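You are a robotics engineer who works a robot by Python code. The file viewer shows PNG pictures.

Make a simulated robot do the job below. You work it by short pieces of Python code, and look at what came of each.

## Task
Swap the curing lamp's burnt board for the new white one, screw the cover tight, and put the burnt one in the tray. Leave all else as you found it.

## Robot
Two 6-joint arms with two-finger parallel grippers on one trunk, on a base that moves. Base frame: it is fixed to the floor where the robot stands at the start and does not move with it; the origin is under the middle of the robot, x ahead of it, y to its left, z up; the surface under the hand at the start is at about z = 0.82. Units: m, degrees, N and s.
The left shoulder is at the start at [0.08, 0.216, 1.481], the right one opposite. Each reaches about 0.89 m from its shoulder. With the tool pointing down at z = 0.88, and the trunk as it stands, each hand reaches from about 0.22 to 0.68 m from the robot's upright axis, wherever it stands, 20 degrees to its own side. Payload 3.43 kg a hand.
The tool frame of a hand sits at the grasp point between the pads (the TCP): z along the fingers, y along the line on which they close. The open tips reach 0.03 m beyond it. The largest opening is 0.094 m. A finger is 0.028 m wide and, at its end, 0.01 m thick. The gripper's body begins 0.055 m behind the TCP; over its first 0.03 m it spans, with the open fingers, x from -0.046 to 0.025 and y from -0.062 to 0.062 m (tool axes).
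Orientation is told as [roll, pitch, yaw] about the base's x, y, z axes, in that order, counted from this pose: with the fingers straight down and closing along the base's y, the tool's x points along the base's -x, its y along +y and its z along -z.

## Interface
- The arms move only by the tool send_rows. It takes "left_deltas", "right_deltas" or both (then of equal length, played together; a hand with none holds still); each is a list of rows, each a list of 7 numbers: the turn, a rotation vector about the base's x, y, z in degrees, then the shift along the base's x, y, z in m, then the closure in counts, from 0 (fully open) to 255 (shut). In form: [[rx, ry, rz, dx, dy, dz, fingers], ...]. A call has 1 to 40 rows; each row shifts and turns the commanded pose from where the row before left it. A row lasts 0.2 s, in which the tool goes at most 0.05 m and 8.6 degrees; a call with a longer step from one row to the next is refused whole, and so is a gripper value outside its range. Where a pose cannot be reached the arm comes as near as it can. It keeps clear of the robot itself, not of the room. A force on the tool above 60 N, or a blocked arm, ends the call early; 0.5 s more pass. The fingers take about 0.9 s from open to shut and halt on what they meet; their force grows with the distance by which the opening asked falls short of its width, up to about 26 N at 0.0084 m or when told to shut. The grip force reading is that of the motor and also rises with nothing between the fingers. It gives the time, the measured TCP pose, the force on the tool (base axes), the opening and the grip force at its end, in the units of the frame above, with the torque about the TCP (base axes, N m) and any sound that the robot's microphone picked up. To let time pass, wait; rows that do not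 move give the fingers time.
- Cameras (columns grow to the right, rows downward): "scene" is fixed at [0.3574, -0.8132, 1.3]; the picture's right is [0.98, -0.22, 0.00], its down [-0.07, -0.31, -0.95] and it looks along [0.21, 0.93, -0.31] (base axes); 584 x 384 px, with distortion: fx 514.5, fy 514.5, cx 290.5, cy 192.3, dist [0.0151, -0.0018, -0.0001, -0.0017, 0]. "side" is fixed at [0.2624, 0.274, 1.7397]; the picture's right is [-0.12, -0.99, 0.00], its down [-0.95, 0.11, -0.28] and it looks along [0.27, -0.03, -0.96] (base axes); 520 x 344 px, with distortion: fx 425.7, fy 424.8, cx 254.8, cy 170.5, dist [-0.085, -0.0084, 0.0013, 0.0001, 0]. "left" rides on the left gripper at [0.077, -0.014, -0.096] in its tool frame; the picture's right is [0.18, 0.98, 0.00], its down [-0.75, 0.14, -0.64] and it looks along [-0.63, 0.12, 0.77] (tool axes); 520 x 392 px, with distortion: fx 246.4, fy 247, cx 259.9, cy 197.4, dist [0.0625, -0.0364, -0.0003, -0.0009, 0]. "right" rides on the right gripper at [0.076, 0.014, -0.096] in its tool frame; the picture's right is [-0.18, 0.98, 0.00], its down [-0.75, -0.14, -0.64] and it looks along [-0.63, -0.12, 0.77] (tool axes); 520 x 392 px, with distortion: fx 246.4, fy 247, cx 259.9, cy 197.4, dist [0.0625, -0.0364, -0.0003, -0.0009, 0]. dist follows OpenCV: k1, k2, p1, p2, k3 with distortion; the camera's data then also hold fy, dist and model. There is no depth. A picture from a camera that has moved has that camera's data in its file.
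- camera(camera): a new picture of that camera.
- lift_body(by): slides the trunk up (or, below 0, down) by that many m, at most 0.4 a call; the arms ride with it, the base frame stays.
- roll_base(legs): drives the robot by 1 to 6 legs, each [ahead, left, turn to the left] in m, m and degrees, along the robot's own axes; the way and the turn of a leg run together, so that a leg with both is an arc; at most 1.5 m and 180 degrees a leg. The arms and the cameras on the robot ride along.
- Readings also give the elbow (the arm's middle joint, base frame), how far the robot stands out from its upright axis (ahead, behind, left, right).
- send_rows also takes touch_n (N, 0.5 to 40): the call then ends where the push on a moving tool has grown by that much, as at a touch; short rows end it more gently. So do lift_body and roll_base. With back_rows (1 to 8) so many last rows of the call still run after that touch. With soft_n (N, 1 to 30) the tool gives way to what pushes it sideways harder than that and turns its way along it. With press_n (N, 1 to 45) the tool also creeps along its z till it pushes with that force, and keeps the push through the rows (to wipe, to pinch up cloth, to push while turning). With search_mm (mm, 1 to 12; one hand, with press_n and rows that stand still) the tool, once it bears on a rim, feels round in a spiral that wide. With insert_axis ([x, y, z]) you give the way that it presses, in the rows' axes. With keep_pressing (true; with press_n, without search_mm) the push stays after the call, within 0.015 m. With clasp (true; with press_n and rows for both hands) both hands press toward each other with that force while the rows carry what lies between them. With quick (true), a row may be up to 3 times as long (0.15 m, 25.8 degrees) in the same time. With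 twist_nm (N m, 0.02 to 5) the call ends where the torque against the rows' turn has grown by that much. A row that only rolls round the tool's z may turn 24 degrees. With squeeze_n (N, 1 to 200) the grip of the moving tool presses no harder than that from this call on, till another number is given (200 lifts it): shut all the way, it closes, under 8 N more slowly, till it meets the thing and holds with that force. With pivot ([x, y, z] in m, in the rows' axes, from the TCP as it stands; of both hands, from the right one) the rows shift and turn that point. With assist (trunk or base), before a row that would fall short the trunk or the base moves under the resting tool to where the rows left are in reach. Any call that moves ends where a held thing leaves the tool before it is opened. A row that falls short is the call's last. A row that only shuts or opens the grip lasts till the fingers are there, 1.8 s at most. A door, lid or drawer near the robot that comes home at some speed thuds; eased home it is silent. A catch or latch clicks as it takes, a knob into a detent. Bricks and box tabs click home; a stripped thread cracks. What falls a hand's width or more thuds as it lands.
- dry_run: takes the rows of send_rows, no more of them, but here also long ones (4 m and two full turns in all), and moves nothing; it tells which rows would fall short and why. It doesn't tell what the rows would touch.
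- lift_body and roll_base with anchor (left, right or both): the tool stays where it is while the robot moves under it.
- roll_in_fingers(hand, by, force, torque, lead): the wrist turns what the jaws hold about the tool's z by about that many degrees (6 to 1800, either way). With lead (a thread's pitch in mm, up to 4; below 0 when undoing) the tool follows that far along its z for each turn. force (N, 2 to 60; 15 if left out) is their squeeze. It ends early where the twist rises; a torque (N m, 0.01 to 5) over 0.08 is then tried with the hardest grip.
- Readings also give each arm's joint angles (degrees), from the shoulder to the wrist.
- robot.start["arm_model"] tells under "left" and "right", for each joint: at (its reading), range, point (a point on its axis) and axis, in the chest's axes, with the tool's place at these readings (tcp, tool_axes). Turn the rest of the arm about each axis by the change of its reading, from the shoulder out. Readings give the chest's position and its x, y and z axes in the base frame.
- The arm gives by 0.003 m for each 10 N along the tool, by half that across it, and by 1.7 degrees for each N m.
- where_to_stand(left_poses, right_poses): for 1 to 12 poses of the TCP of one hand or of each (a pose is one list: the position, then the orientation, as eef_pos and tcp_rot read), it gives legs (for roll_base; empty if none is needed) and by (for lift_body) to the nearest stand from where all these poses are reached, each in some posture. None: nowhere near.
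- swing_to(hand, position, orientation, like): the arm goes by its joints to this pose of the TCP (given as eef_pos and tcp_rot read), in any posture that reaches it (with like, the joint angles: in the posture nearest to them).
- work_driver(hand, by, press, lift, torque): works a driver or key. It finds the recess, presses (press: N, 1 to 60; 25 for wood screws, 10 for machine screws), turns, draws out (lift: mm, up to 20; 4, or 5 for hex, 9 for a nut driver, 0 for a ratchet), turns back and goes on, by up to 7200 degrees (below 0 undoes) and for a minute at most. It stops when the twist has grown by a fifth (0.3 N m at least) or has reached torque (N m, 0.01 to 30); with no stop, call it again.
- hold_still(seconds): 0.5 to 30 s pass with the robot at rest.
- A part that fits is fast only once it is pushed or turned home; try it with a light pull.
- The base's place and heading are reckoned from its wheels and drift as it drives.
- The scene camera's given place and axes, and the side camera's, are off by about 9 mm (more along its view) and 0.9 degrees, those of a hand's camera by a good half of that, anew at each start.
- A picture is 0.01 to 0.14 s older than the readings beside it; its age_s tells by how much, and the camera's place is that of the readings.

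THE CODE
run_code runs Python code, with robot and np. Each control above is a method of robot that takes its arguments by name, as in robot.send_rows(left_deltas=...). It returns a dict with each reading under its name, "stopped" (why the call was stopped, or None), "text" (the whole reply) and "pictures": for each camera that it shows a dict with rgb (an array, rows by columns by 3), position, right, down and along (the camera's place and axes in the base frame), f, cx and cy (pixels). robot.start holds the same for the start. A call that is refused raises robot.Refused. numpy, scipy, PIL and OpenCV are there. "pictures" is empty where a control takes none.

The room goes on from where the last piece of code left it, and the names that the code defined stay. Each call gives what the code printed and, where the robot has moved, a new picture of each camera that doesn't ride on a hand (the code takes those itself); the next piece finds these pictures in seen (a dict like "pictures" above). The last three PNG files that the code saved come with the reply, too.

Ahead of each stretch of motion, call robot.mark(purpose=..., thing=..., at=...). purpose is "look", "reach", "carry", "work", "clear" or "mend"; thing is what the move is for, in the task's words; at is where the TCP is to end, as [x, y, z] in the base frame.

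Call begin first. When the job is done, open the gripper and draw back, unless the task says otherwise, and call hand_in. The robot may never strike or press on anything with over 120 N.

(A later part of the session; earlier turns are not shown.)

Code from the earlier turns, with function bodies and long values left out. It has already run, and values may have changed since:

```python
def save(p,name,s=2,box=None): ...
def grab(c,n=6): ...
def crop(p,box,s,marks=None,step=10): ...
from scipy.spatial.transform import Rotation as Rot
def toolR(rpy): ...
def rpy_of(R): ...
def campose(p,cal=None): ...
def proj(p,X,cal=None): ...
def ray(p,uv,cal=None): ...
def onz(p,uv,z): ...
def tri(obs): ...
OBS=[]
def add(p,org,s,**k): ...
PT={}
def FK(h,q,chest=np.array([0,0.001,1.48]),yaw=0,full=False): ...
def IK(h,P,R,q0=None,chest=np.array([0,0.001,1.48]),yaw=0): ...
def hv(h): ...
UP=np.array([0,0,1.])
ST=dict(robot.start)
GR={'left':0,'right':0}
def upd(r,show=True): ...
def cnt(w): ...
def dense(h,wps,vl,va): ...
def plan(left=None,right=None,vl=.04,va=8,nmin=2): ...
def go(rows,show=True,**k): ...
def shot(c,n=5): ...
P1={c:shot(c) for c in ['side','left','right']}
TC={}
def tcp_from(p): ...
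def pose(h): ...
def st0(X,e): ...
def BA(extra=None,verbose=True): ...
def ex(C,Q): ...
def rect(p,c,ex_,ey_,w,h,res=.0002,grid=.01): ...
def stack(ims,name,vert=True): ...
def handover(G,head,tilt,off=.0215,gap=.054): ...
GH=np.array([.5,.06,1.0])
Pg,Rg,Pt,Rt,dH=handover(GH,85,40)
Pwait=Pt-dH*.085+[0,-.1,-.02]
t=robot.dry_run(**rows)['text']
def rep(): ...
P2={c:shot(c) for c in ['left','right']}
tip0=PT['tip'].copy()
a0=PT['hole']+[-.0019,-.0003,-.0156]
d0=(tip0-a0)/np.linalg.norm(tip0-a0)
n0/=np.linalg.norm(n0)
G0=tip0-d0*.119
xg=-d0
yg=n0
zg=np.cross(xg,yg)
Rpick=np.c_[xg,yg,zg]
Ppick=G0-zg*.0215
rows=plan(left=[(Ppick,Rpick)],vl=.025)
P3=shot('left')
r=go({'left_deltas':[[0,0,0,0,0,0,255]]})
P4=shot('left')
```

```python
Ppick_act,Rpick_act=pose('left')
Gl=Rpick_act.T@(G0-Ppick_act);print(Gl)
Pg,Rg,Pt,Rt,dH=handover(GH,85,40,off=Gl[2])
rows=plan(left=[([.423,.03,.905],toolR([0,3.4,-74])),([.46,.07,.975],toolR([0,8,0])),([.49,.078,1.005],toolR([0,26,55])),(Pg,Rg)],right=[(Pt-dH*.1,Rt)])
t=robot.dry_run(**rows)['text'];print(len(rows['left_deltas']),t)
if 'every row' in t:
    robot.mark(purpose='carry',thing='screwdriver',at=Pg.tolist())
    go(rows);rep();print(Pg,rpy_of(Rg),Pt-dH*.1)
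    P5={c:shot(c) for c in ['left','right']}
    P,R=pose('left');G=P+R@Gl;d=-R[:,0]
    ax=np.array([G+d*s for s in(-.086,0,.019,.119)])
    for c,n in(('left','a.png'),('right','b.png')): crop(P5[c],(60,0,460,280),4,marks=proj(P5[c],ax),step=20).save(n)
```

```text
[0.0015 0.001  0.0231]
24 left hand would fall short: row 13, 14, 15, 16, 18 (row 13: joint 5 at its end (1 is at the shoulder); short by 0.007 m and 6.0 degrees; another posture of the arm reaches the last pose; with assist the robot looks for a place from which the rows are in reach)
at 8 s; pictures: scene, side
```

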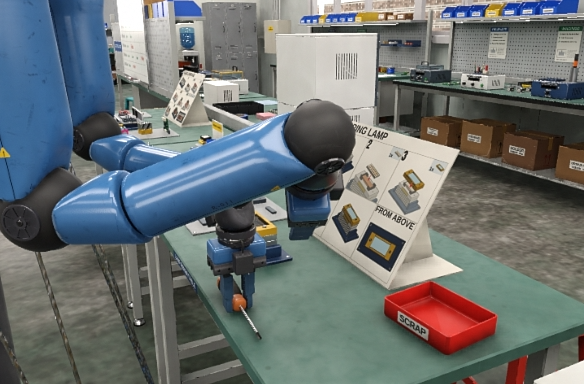

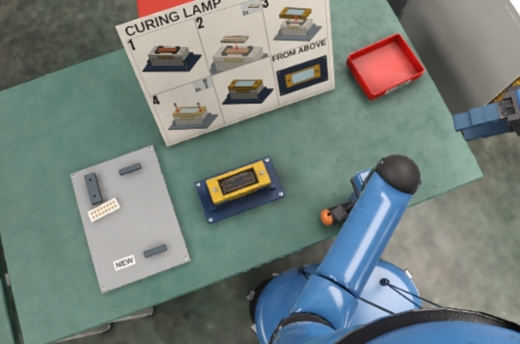

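```python
WPH=[([.423,.03,.9],toolR([0,3.4,-74])),([.46,.07,.95],toolR([0,2,0])),([.49,.078,.985],toolR([0,14,60]))]
rows=plan(left=WPH+[(Pg,Rg)],right=[(Pt-dH*.1,Rt)])
t=robot.dry_run(**rows)['text'];print(len(rows['left_deltas']),t)
if 'every row' in t:
    robot.mark(purpose='carry',thing='screwdriver',at=Pg.tolist())
    go(rows);rep();print(Pg,rpy_of(Rg),Pt-dH*.1)
    P5={c:shot(c) for c in ['left','right']}
    P,R=pose('left');G=P+R@Gl;d=-R[:,0]
    ax=np.array([G+d*s for s in(-.086,0,.019,.119)])
    for c,n in(('left','a.png'),('right','b.png')): crop(P5[c],(60,0,460,280),4,marks=proj(P5[c],ax),step=20).save(n)
```

```text
25 every row is in reach
t: 13.0
left_eef_pos: [0.5005, 0.0753, 1.0151]
left_tcp_rot: [-0.4, 40.1, 85.0]
left_force: [-0.1, 0.2, -0.4]
left_torque: [-0.01, -0.04, -0.01]
left_width: 0.027
left_gripper_force: 26.2
left_joint angles: [-1.7, -3.0, 0.0, 109.7, 41.6, -104.5, 98.4]
left_elbow: [0.1986, 0.216, 1.1177]
right_eef_pos: [0.4891, -0.056, 1.1]
right_tcp_rot: [49.9, -0.1, -5.1]
right_force: [0.0, 0.3, 0.5]
right_torque: [0.0, 0.03, 0.0]
right_width: 0.0557
right_gripper_force: 0.1
right_joint angles: [-0.6, -6.1, 0.0, 123.9, 51.4, -103.4, 25.3]
right_elbow: [0.1772, -0.2128, 1.1166]
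left joints allow a turn about the tool's z of: [270.0, -70.0]
right joints allow a turn about the tool's z of: [140.0, -190.0]
trunk travel left (down, up): [-0.812, 0.028]
robot x, y, heading: [0.0977, 0.0004, 0.0]
stands out: [0.46, 0.377, 0.304, 0.305]
chest position: [0.0985, -0.0001, 1.4805]
chest axes: [[1.0, 0.0012, -0.0001], [-0.0012, 1.0, 0.0], [0.0001, 0.0, 1.0]]
left [0.4999 0.0741 1.0157] [-0.26 40.06 85.06]
right [ 0.4877 -0.0565  1.0996] [49.94 -0.03 -5.18]
[0.5013 0.0748 1.0177] [ 0. 40. 85.] [ 0.4897 -0.0575  1.099 ]
at 13 s; pictures: scene, side, a.png, b.png
```

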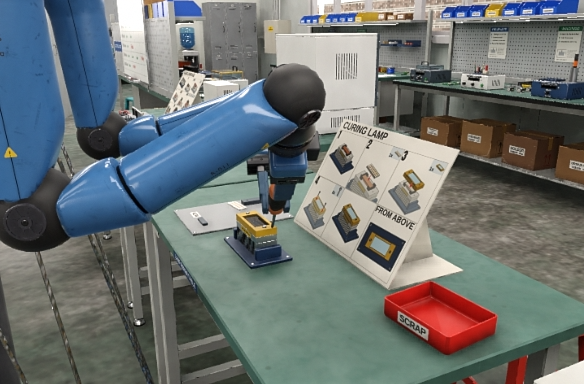

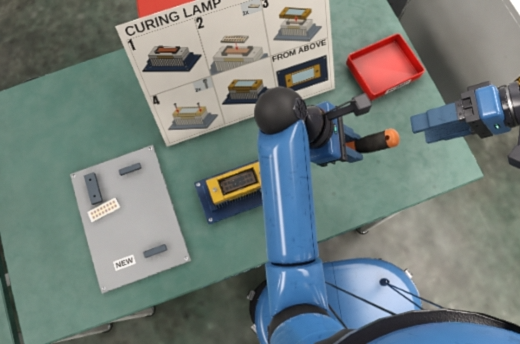

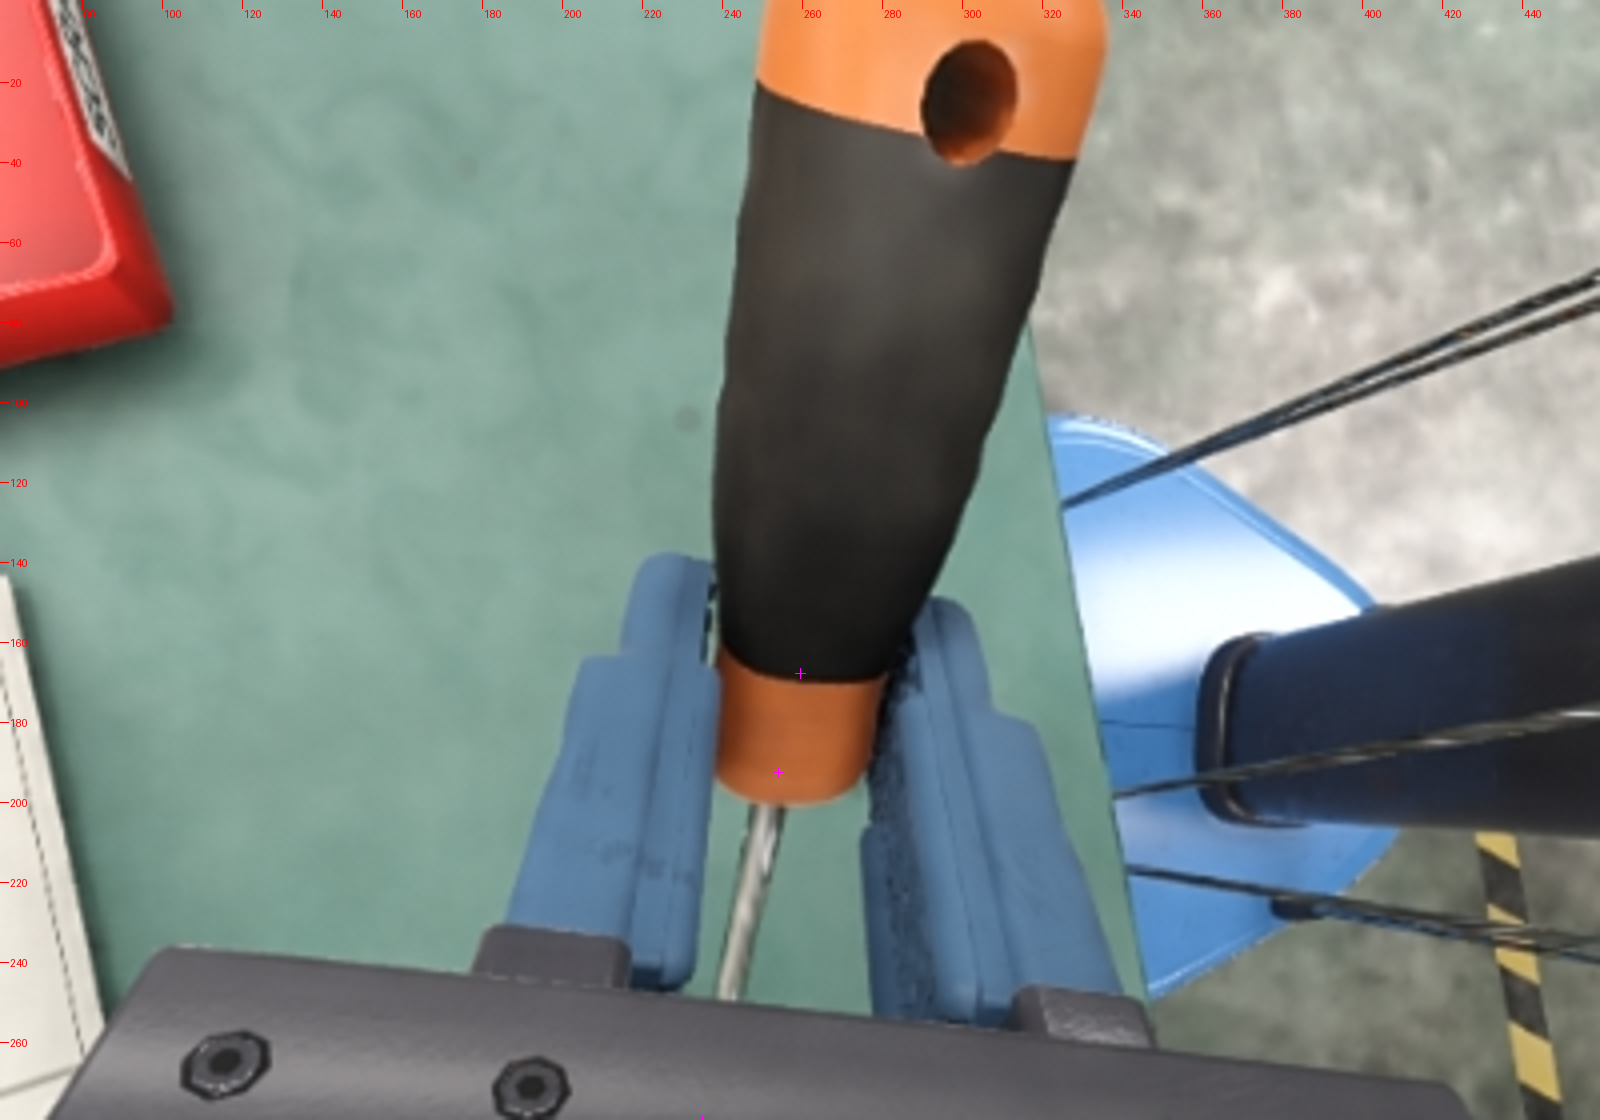

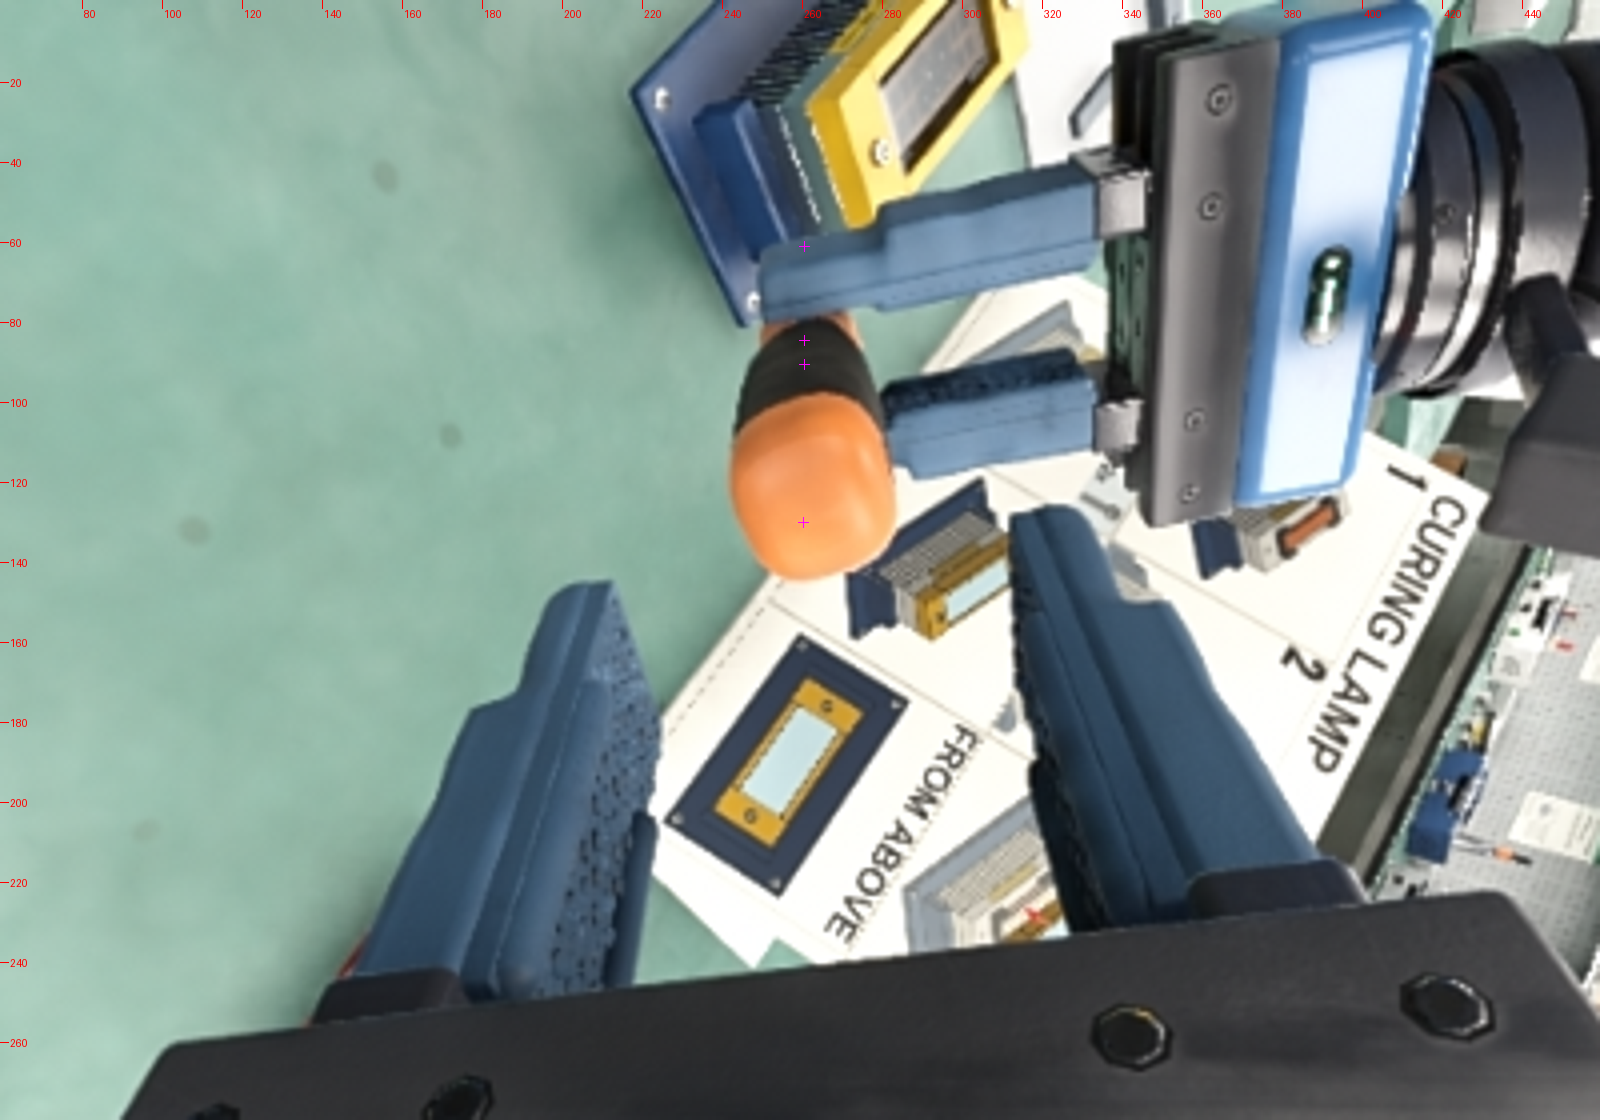

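```python
add(P5['right'],(60,0),4,spot=(385,177),sp2=(451,436),sp3=(194,530),bNR=(661,98),sR=(881,152),cNR=(830,105),cbNR=(805,103),wNR=(878,88),wFR=(907,172),cFL=(1028,43),sp4=(146,830))
add(P5['left'],(60,0),4,sp3=(688,419),sp4=(468,167),cardR=(6,573))
add(P2['right'],(0,0),3,sp4=(483,511))
BA(ex,['spot','sp2','sp3','sp4','cardR','bNR','cNR','cbNR','wNR','wFR','cFL','sL','sR'])
P,R=tcp_from(P5['left'])
for uv in [(767,808),(729,998)]:
    o,d=ray(TC['left'],(60+uv[0]/4-.5,uv[1]/4-.5));print(o+d*(.023-o[2])/d[2])
# silhouette tangents of the handle in the left camera: distance of each ray from the nominal axis
for uv in [(757,80),(1077,160),(735,280),(1030,310),(714,480),(970,490)]:
    o,d=ray(TC['left'],(60+uv[0]/4-.5,uv[1]/4-.5));n=np.cross(d,[1,0,0]);n/=np.linalg.norm(n);print('L',uv,(o-[0,0,.023])@n,(o+d*(.023-o[2])/d[2])[0])
for uv in [(731,490),(897,490),(738,420),(881,390),(763,330),(858,325)]:
    o,d=ray(P5['right'],(60+uv[0]/4-.5,uv[1]/4-.5));o=R.T@(o-P);d=R.T@d;n=np.cross(d,[1,0,0]);n/=np.linalg.norm(n);print('R',uv,(o-[0,0,.023])@n,n,(o-d*o[1]/d[1])[0])
mk=np.array([P+R@np.array([x,y,.0295]) for x in(-.0134,.0134) for y in(.0135,.0235)])
crop(P5['right'],(200,30,380,160),8,marks=proj(P5['right'],mk)).save('a.png')
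```

```text
extra [ 0.002  -0.0008 -0.0006  0.0134  0.0292]
scene [-10.   -4.4  -3.2] [ 0.76 -0.8   0.33] sd [2.2 2.9 3.4] [0.14 0.1  0.18]
side [ 2.4 -1.3 -1. ] [ 0.26 -0.05  0.17] sd [2.8 3.4 1.2] [0.21 0.16 0.08]
left [ 0.6 -0.4 -4.4] [-0.1   0.4   0.44] sd [0.4 0.6 0.5] [0.11 0.08 0.07]
right [-3.7  2.2 -1.8] [-0.25  0.15 -0.38] sd [0.5 0.5 0.4] [0.07 0.1  0.07]
spot [0.4572 0.0727 0.8192] [0.3 0.3 0.5] [('si', 0.2), ('ri', 0.3), ('sc', 0.3), ('le', 0.3), ('ri', 0.5), ('ri', 0.4)]
sp2 [0.5341 0.0514 0.8192] [0.4 0.4 0.5] [('ri', 0.6), ('ri', 0.4), ('le', 0.9), ('ri', 0.2), ('ri', 0.6)]
sp3 [ 0.5185 -0.0414  0.8192] [0.3 0.4 0.5] [('ri', 0.7), ('ri', 0.0), ('ri', 0.5), ('ri', 0.4), ('le', 0.7)]
sp4 [ 0.5884 -0.1107  0.821 ] [0.6 0.5 1.1] [('ri', 0.4), ('le', 0.1), ('ri', 0.5)]
cardR [0.7123 0.0253 0.8216] [0.9 0.5 1.1] [('le', 0.6), ('ri', 0.4), ('ri', 0.2), ('le', 1.0)]
bNR [0.47   0.1903 0.8273] [0.4 0.5 0.8] [('si', 0.4), ('ri', 0.4), ('sc', 0.3), ('ri', 0.2)]
cNR [0.4819 0.2136 0.8923] [0.5 0.5 0.7] [('si', 0.2), ('ri', 0.7), ('sc', 0.3), ('ri', 2.2)]
cbNR [0.482  0.2145 0.8764] [0.5 0.8 1.1] [('ri', 0.2), ('sc', 0.0), ('ri', 0.3)]
wNR [0.4836 0.2373 0.8924] [0.4 0.4 0.6] [('ri', 0.5), ('le', 0.2), ('ri', 1.0)]
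wFR [0.5176 0.2462 0.8924] [0.5 0.4 0.6] [('ri', 0.6), ('le', 0.2), ('ri', 1.7)]
cFL [0.5008 0.347  0.8923] [0.4 0.4 0.7] [('si', 0.1), ('sc', 0.5), ('le', 0.3), ('ri', 1.3)]
sL [0.479  0.3304 0.896 ] [0.4 0.4 0.7] [('si', 0.1), ('sc', 0.3), ('le', 0.0)]
sR [0.5033 0.2301 0.8961] [0.4 0.4 0.7] [('si', 0.6), ('ri', 0.2), ('le', 0.3), ('sc', 0.2), ('ri', 0.5)]
[-0.0256  0.0002  0.023 ]
[-0.0754  0.0007  0.023 ]
L (757, 80) -0.015961467929543286 0.06887714871513018
L (1077, 160) 0.01733190160832838 0.06824887830952873
L (735, 280) -0.015703113292408165 0.050821811210313754
L (1030, 310) 0.017278332702585147 0.0537670229610652
L (714, 480) -0.015233758089455726 0.02773548318873395
L (970, 490) 0.016779441847142047 0.03226718267626734
R (731, 490) 0.014265786151192627 [-0.      0.3524  0.9359] 0.06528214908100488
R (897, 490) -0.0167506049812438 [ 0.     -0.0353  0.9994] 0.07865501565055558
R (738, 420) 0.014729702439121911 [-0.      0.358   0.9337] 0.027734023333778973
R (881, 390) -0.01681682209605275 [ 0.     -0.0361  0.9993] 0.026059251412032497
R (763, 330) 0.011464924459590896 [-0.      0.3185  0.9479] -0.03679047622221493
R (858, 325) -0.013670307184493342 [-0.      0.0045  1.    ] -0.024320021166511663
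at 13 s; pictures: a.png
```

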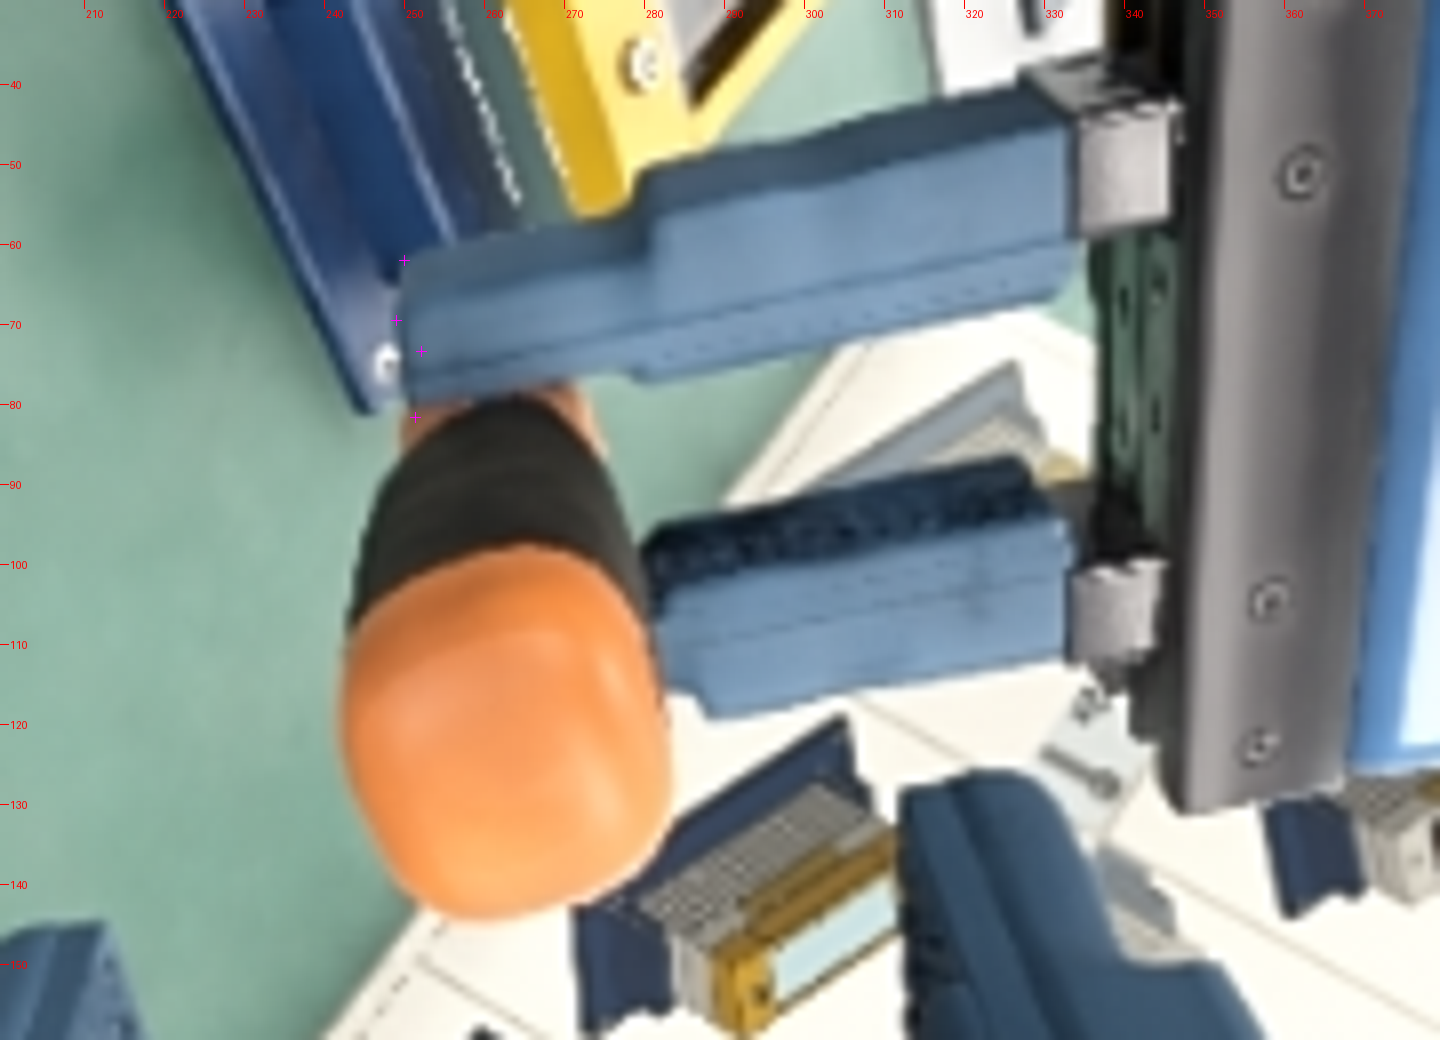

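```python
OBS[:]=[o for o in OBS if not(o[1] is P5['right'] and o[0] in('cNR','wFR','cFL','wNR'))]
P,R=pose('left')
dl=np.array([-1,.006,0]);dl/=np.linalg.norm(dl);d=R@dl
xt=R[:,1]-d*(d@R[:,1]);xt/=np.linalg.norm(xt);Rt=np.c_[xt,np.cross(d,xt),d]
Pt=P+R@np.array([.0545,-.0004,.0219])
rows=plan(right=[(Pt,Rt)],vl=.025)
t=robot.dry_run(**rows)['text'];print(len(rows['right_deltas']),t)
def rel():
    P,R=pose('left');Q,S_=pose('right');print('right in left',R.T@(Q-P),R.T@S_[:,2],R.T@S_[:,0])
if 'every row' in t:
    robot.mark(purpose='reach',thing='screwdriver',at=Pt.tolist())
    r=go(rows,False);print(r['stopped'],r['left_force'],r['right_force']);rep();rel()
    P6={c:shot(c) for c in ['left','right']}
    for c,n in(('left','a.png'),('right','b.png')): crop(P6[c],(60,0,460,280),4,step=20).save(n)
```

```text
6 every row is in reach
None [-0.2, 0.0, -0.9] [1.2, 0.1, -1.0]
left [0.5    0.0739 1.0161] [-0.29 40.   84.97]
right [0.4959 0.0177 1.0339] [49.94  0.1  -4.67]
right in left [ 0.0546 -0.0008  0.0226] [-1.      0.0059  0.001 ] [ 0.0059  1.     -0.0024]
at 15 s; pictures: scene, side, a.png, b.png
```

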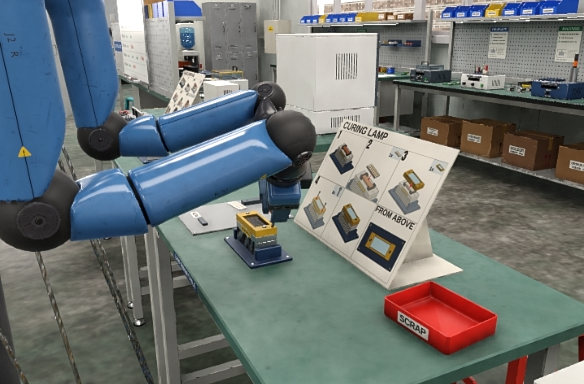

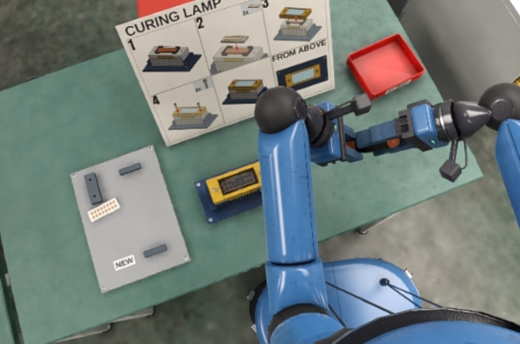

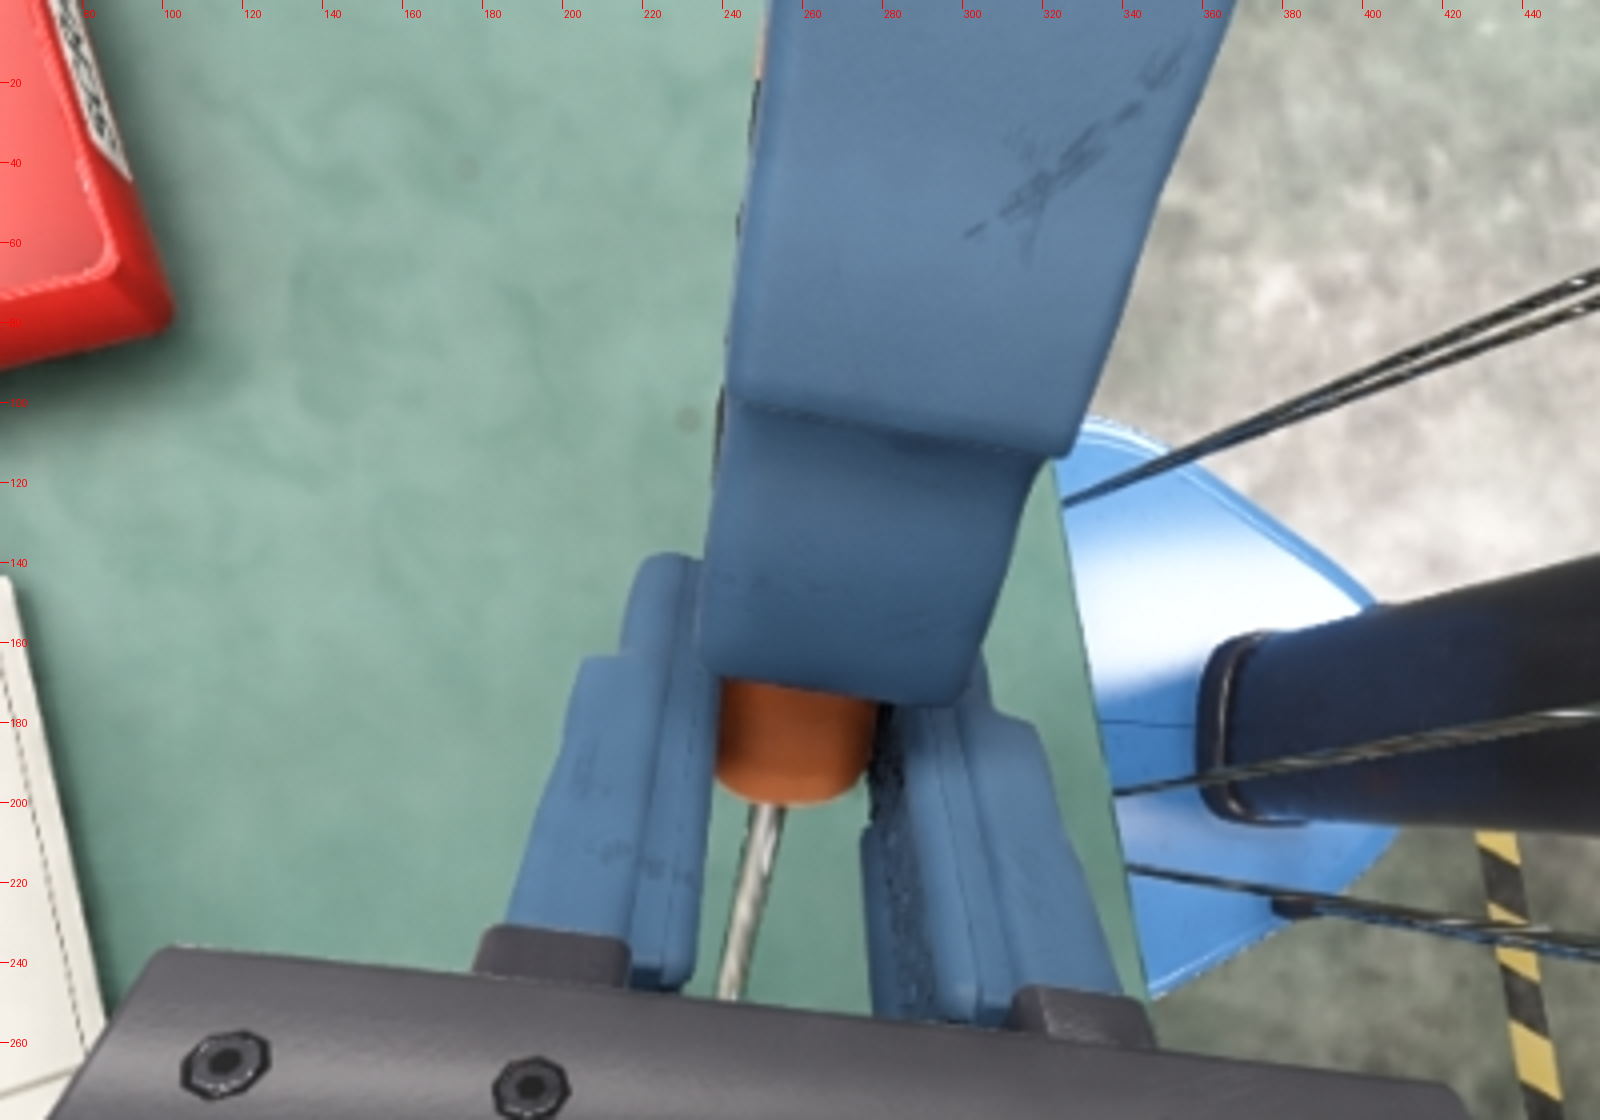

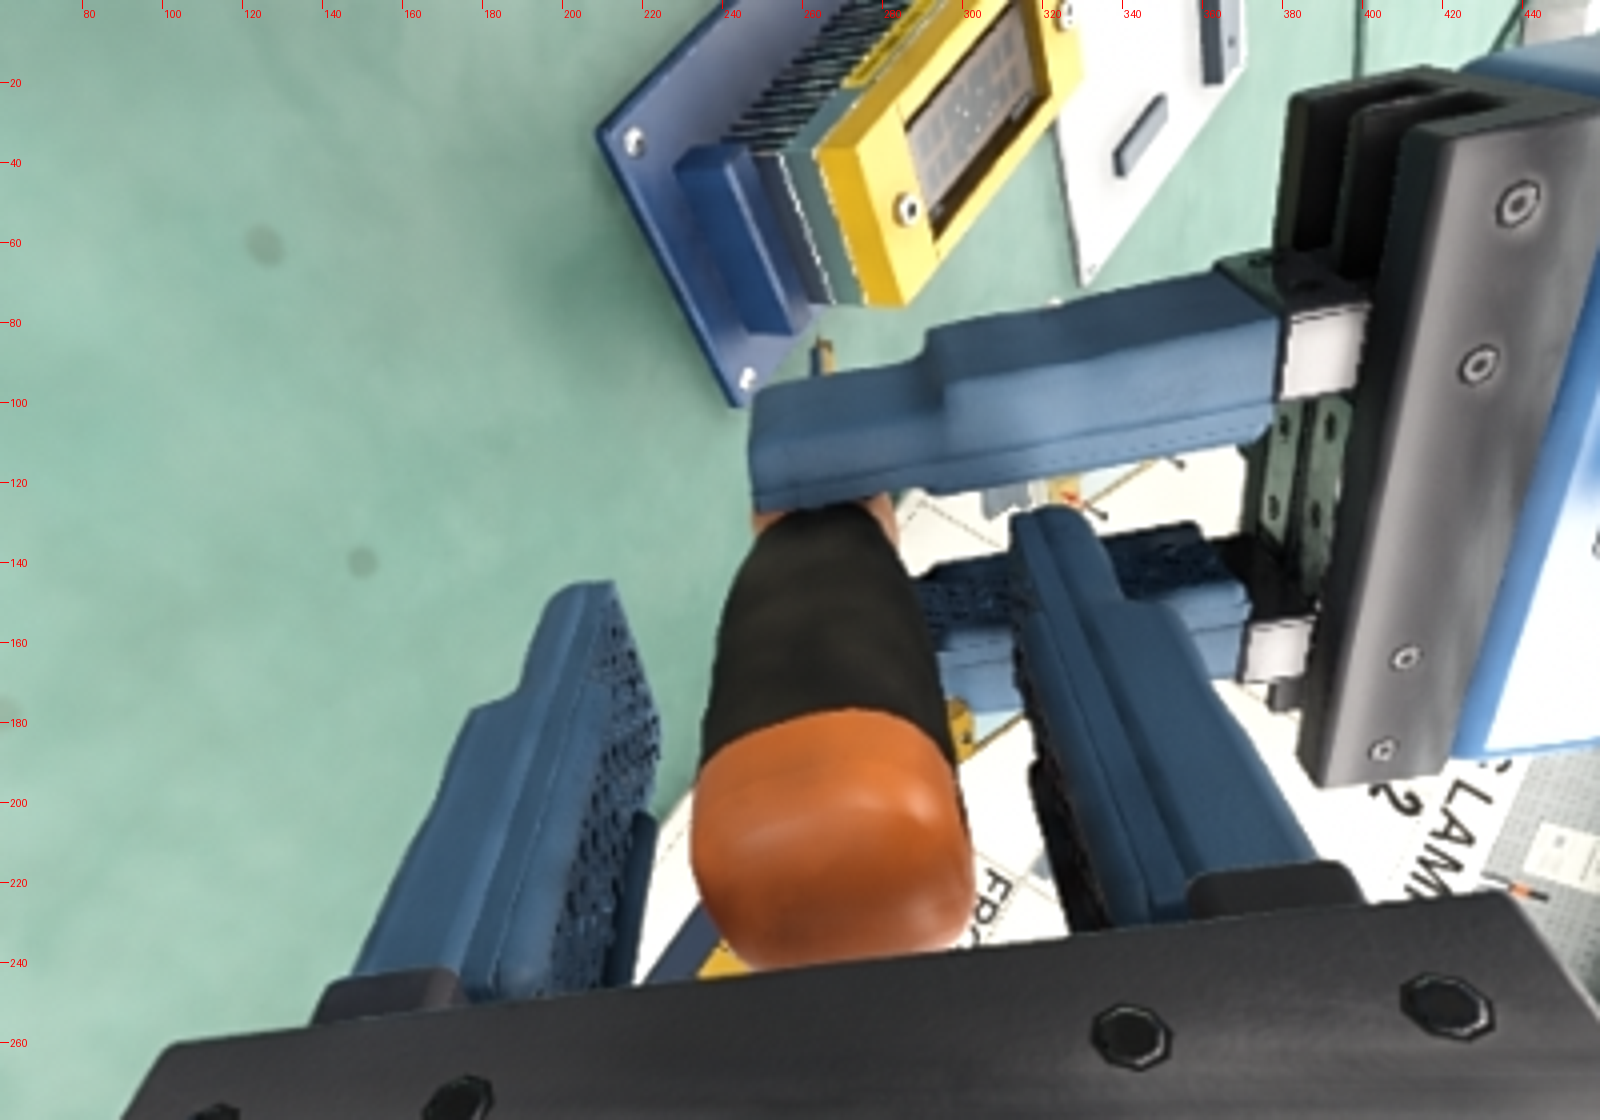

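```python
r=go({'right_deltas':[[0,0,0,0,0,0,255]]},False);print(r['stopped'],r['right_width'],r['right_gripper_force'],r['left_force'],r['right_force']);rel()
HO={h:pose(h) for h in GR}
assert .026<r['right_width']<.036
robot.mark(purpose='clear',thing='screwdriver',at=[.40,.44,.93])
r=go({'left_deltas':[[0,0,0,0,0,0,round(cnt(.056))]]},False);print(r['stopped'],r['right_width'],r['left_width'],r['left_force'],r['right_force']);rel()
P7=shot('right');crop(P7,(60,0,460,280),4,step=20).save('a.png')
PLW=np.array([.40,.44,.93]);RLW=toolR([0,-35,-60])
def merge(a,b,lag=None):
    (ka,va),=a.items();(kb,vb),=b.items();hb=kb.split('_')[0]
    lag=max(0,len(va)-len(vb)) if lag is None else lag
    vb=[[0]*6+[GR[hb]]]*lag+vb;n=max(len(va),len(vb))
    return {ka:va+[[0]*6+[va[-1][6]]]*(n-len(va)),kb:vb+[[0]*6+[vb[-1][6]]]*(n-len(vb))}
RD=toolR([0,0,14])
la=plan(left=[([.504,.135,1.03],toolR([0,34,85])),([.475,.33,1.0],toolR([0,3,55])),([.43,.44,.97],toolR([0,-16,0])),(PLW,RLW,cnt(.075))])
ra=plan(right=[([.5,.125,1.082],toolR([25,0,4])),(PT['sR']+[0,0,.172+.02],RD)])
rows=merge(la,ra);print(len(la['left_deltas']),len(ra['right_deltas']),robot.dry_run(**rows)['text'])
```

```text
None 0.0303 25.8 [0.2, 0.4, -0.5] [-0.2, -1.4, 1.4]
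right in left [ 0.0542 -0.0005  0.0229] [-1.      0.0052  0.0013] [0.0052 1.     0.006 ]
None 0.0302 0.056 [-0.4, 0.5, 0.5] [-0.3, -0.7, 0.2]
right in left [0.0536 0.0003 0.0224] [-1.      0.0055  0.0017] [0.0055 1.     0.0014]
25 9 left hand would fall short: row 4, 5, 6, 7, 8, 9, 10, 11, 12, 13, 14, 16, 18, 20, 22, 23, 24 (row 4: joint 5 at its end (1 is at the shoulder); short by 0.041 m and 8.0 degrees; another posture of the arm reaches the last pose; with assist the robot looks for a place from which the rows are in reach)
right hand would fall short: row 23, 24 (row 23: the arm would meet the other arm; short by 0.012 m and 3.0 degrees; no clear posture reaches the last pose from here; it does with the base -0.141 m ahead and 0.141 to the left; with assist the robot looks for a place from which the rows are in reach)
at 17 s; pictures: scene, side, a.png
```

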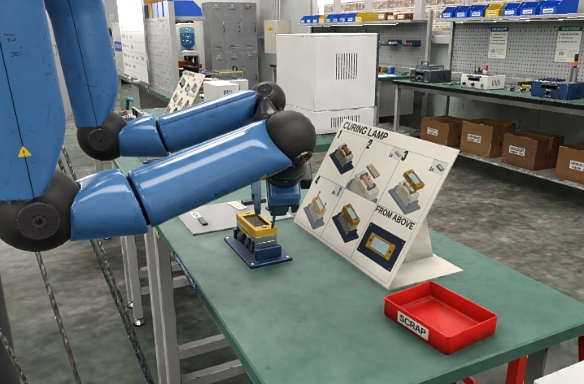

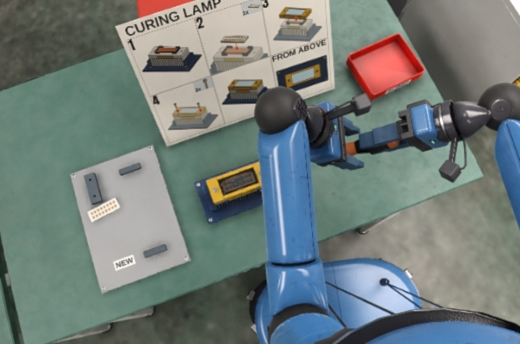

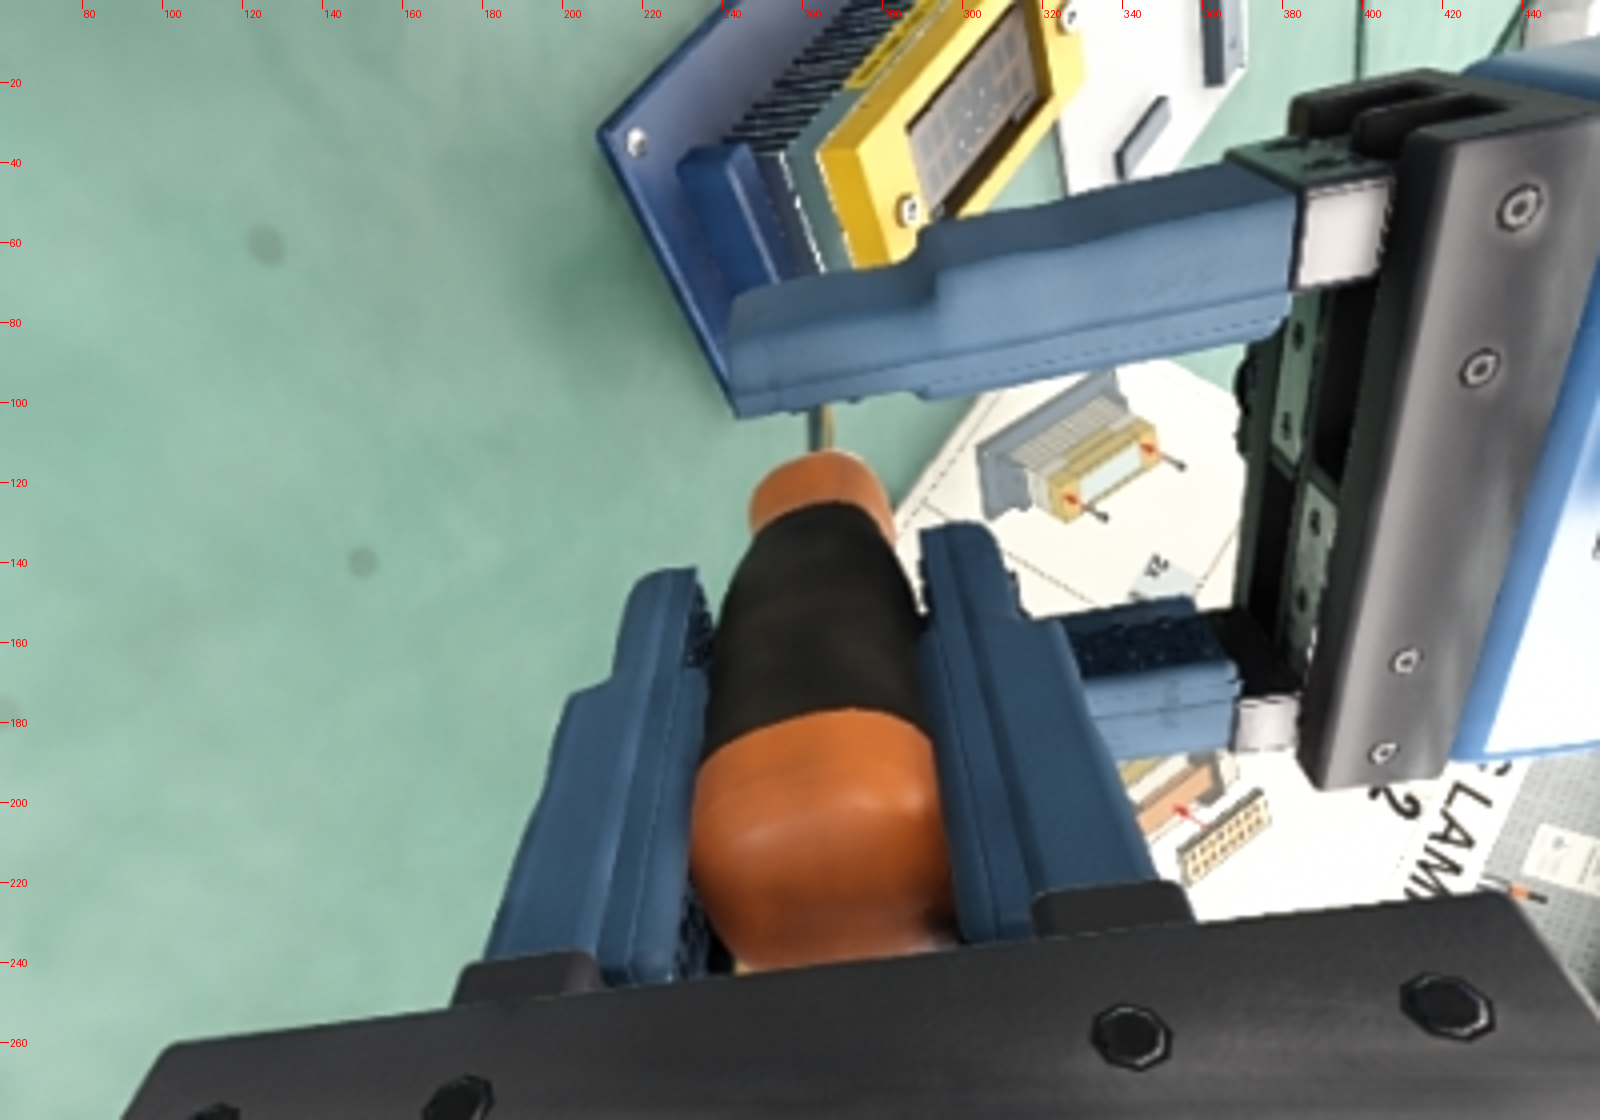

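```python
def jpath(h,rows,every=2):
    P,R=pose(h);q=np.array(ST[h+'_joint angles']);ch=np.array(ST['chest position'])
    for i,w in enumerate(rows[h+'_deltas']):
        P=P+w[3:6];R=Rot.from_rotvec(w[:3],degrees=True).as_matrix()@R
        q,e,m=IK(h,P,R,q,ch)
        if i%every==0 or i==len(rows[h+'_deltas'])-1: print(i,P,q,e,m)
WPL=[([.504,.12,1.012],toolR([0,30,85])),([.5,.24,.985],toolR([0,2,72])),([.455,.40,.97],toolR([0,-14,20]))]
la=plan(left=WPL+[(PLW,RLW,cnt(.075))])
rows=merge(la,ra);t=robot.dry_run(**rows)['text'];print(len(la['left_deltas']),t);jpath('left',rows)
if 'every row' in t:
    robot.mark(purpose='carry',thing='screwdriver to the cover screw',at=(PT['sR']+[0,0,.192]).tolist())
    go(rows);rep()
    P8={c:shot(c) for c in ['left','right','scene','side']}
    P,R=pose('right');mk=np.array([P+R[:,2]*.172,PT['sR'],PT['sL']])
    for c,n in(('left','a.png'),('right','b.png')): crop(P8[c],(60,0,460,280),4,marks=proj(P8[c],mk),step=20).save(n)
```

```text
25 every row is in reach
0 [0.5013 0.0862 1.0151] [  -0.9   -2.8    0.   110.4   39.2 -106.2   97.8] 0.0 8.8
2 [0.5038 0.1455 1.0077] [   2.5   -1.9    0.   112.5   26.3 -112.3   89.6] 0.0 2.7
4 [0.5018 0.2066 0.9919] [   4.8   -2.5    0.   113.    11.  -112.9   75.1] 0.0 2.1
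6 [0.4979 0.2613 0.9826] [   8.6   -4.3    0.   113.8    0.7 -109.    57.8] 0.0 6.0
8 [0.4866 0.3176 0.9781] [  17.8   -6.5    0.   115.1   -0.9 -104.    33.5] 0.0 11.0
10 [0.471  0.3672 0.9747] [ 27.5  -8.5   0.  116.    0.2 -98.4   9.2] 0.0 16.6
12 [0.4565 0.3981 0.9706] [ 35.4 -10.4   0.  116.5   3.4 -93.  -12.9] 0.0 22.0
14 [0.4451 0.4112 0.965 ] [ 43.5 -11.    0.  115.3  11.7 -91.6 -34.6] 0.0 23.4
16 [0.4341 0.422  0.9585] [ 51.1  -9.7   0.  112.1  19.8 -93.9 -55.7] 0.0 21.1
18 [0.4235 0.4306 0.9511] [ 57.   -7.1   0.  107.2  25.9 -98.3 -75.1] 0.0 16.7
20 [0.4135 0.4366 0.9431] [  61.    -3.7    0.   101.2   29.6 -103.6  -92.9] 0.0 11.4
22 [0.4041 0.4397 0.9343] [  63.1   -0.2    0.    94.5   30.9 -108.8 -109.5] 0.0 6.2
24 [0.4  0.44 0.93] [  63.5    1.4    0.    91.4   30.8 -110.9 -116.9] 0.0 4.1
t: 22.1
left_eef_pos: [0.3999, 0.4399, 0.9313]
left_tcp_rot: [0.1, -35.2, -60.5]
left_force: [0.3, -0.2, -0.4]
left_torque: [-0.01, -0.01, -0.01]
left_width: 0.0753
left_gripper_force: 0.0
left_joint angles: [63.5, 1.5, 0.0, 91.3, 31.0, -111.1, -117.2]
left_elbow: [0.1975, 0.2603, 1.117]
right_eef_pos: [0.505, 0.2309, 1.0885]
right_tcp_rot: [0.1, -0.3, 14.1]
right_force: [0.2, -1.3, -0.7]
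right_torque: [0.0, -0.02, -0.03]
right_width: 0.0301
right_gripper_force: 25.7
right_joint angles: [-53.8, 36.2, 0.0, 75.6, -0.1, -111.6, 39.7]
right_elbow: [0.323, -0.0205, 1.2105]
left joints allow a turn about the tool's z of: [50.0, -280.0]
right joints allow a turn about the tool's z of: [130.0, -210.0]
trunk travel left (down, up): [-0.812, 0.028]
robot x, y, heading: [0.0977, 0.0003, 0.0]
stands out: [0.46, 0.377, 0.606, 0.314]
chest position: [0.0985, -0.0003, 1.4805]
chest axes: [[1.0, 0.0012, -0.0001], [-0.0012, 1.0, 0.0001], [0.0001, -0.0001, 1.0]]
left [0.3984 0.4409 0.9303] [  0.12 -35.29 -60.21]
right [0.5053 0.2307 1.0889] [ 0.17 -0.29 14.1 ]
at 22 s; pictures: scene, side, a.png, b.png
```

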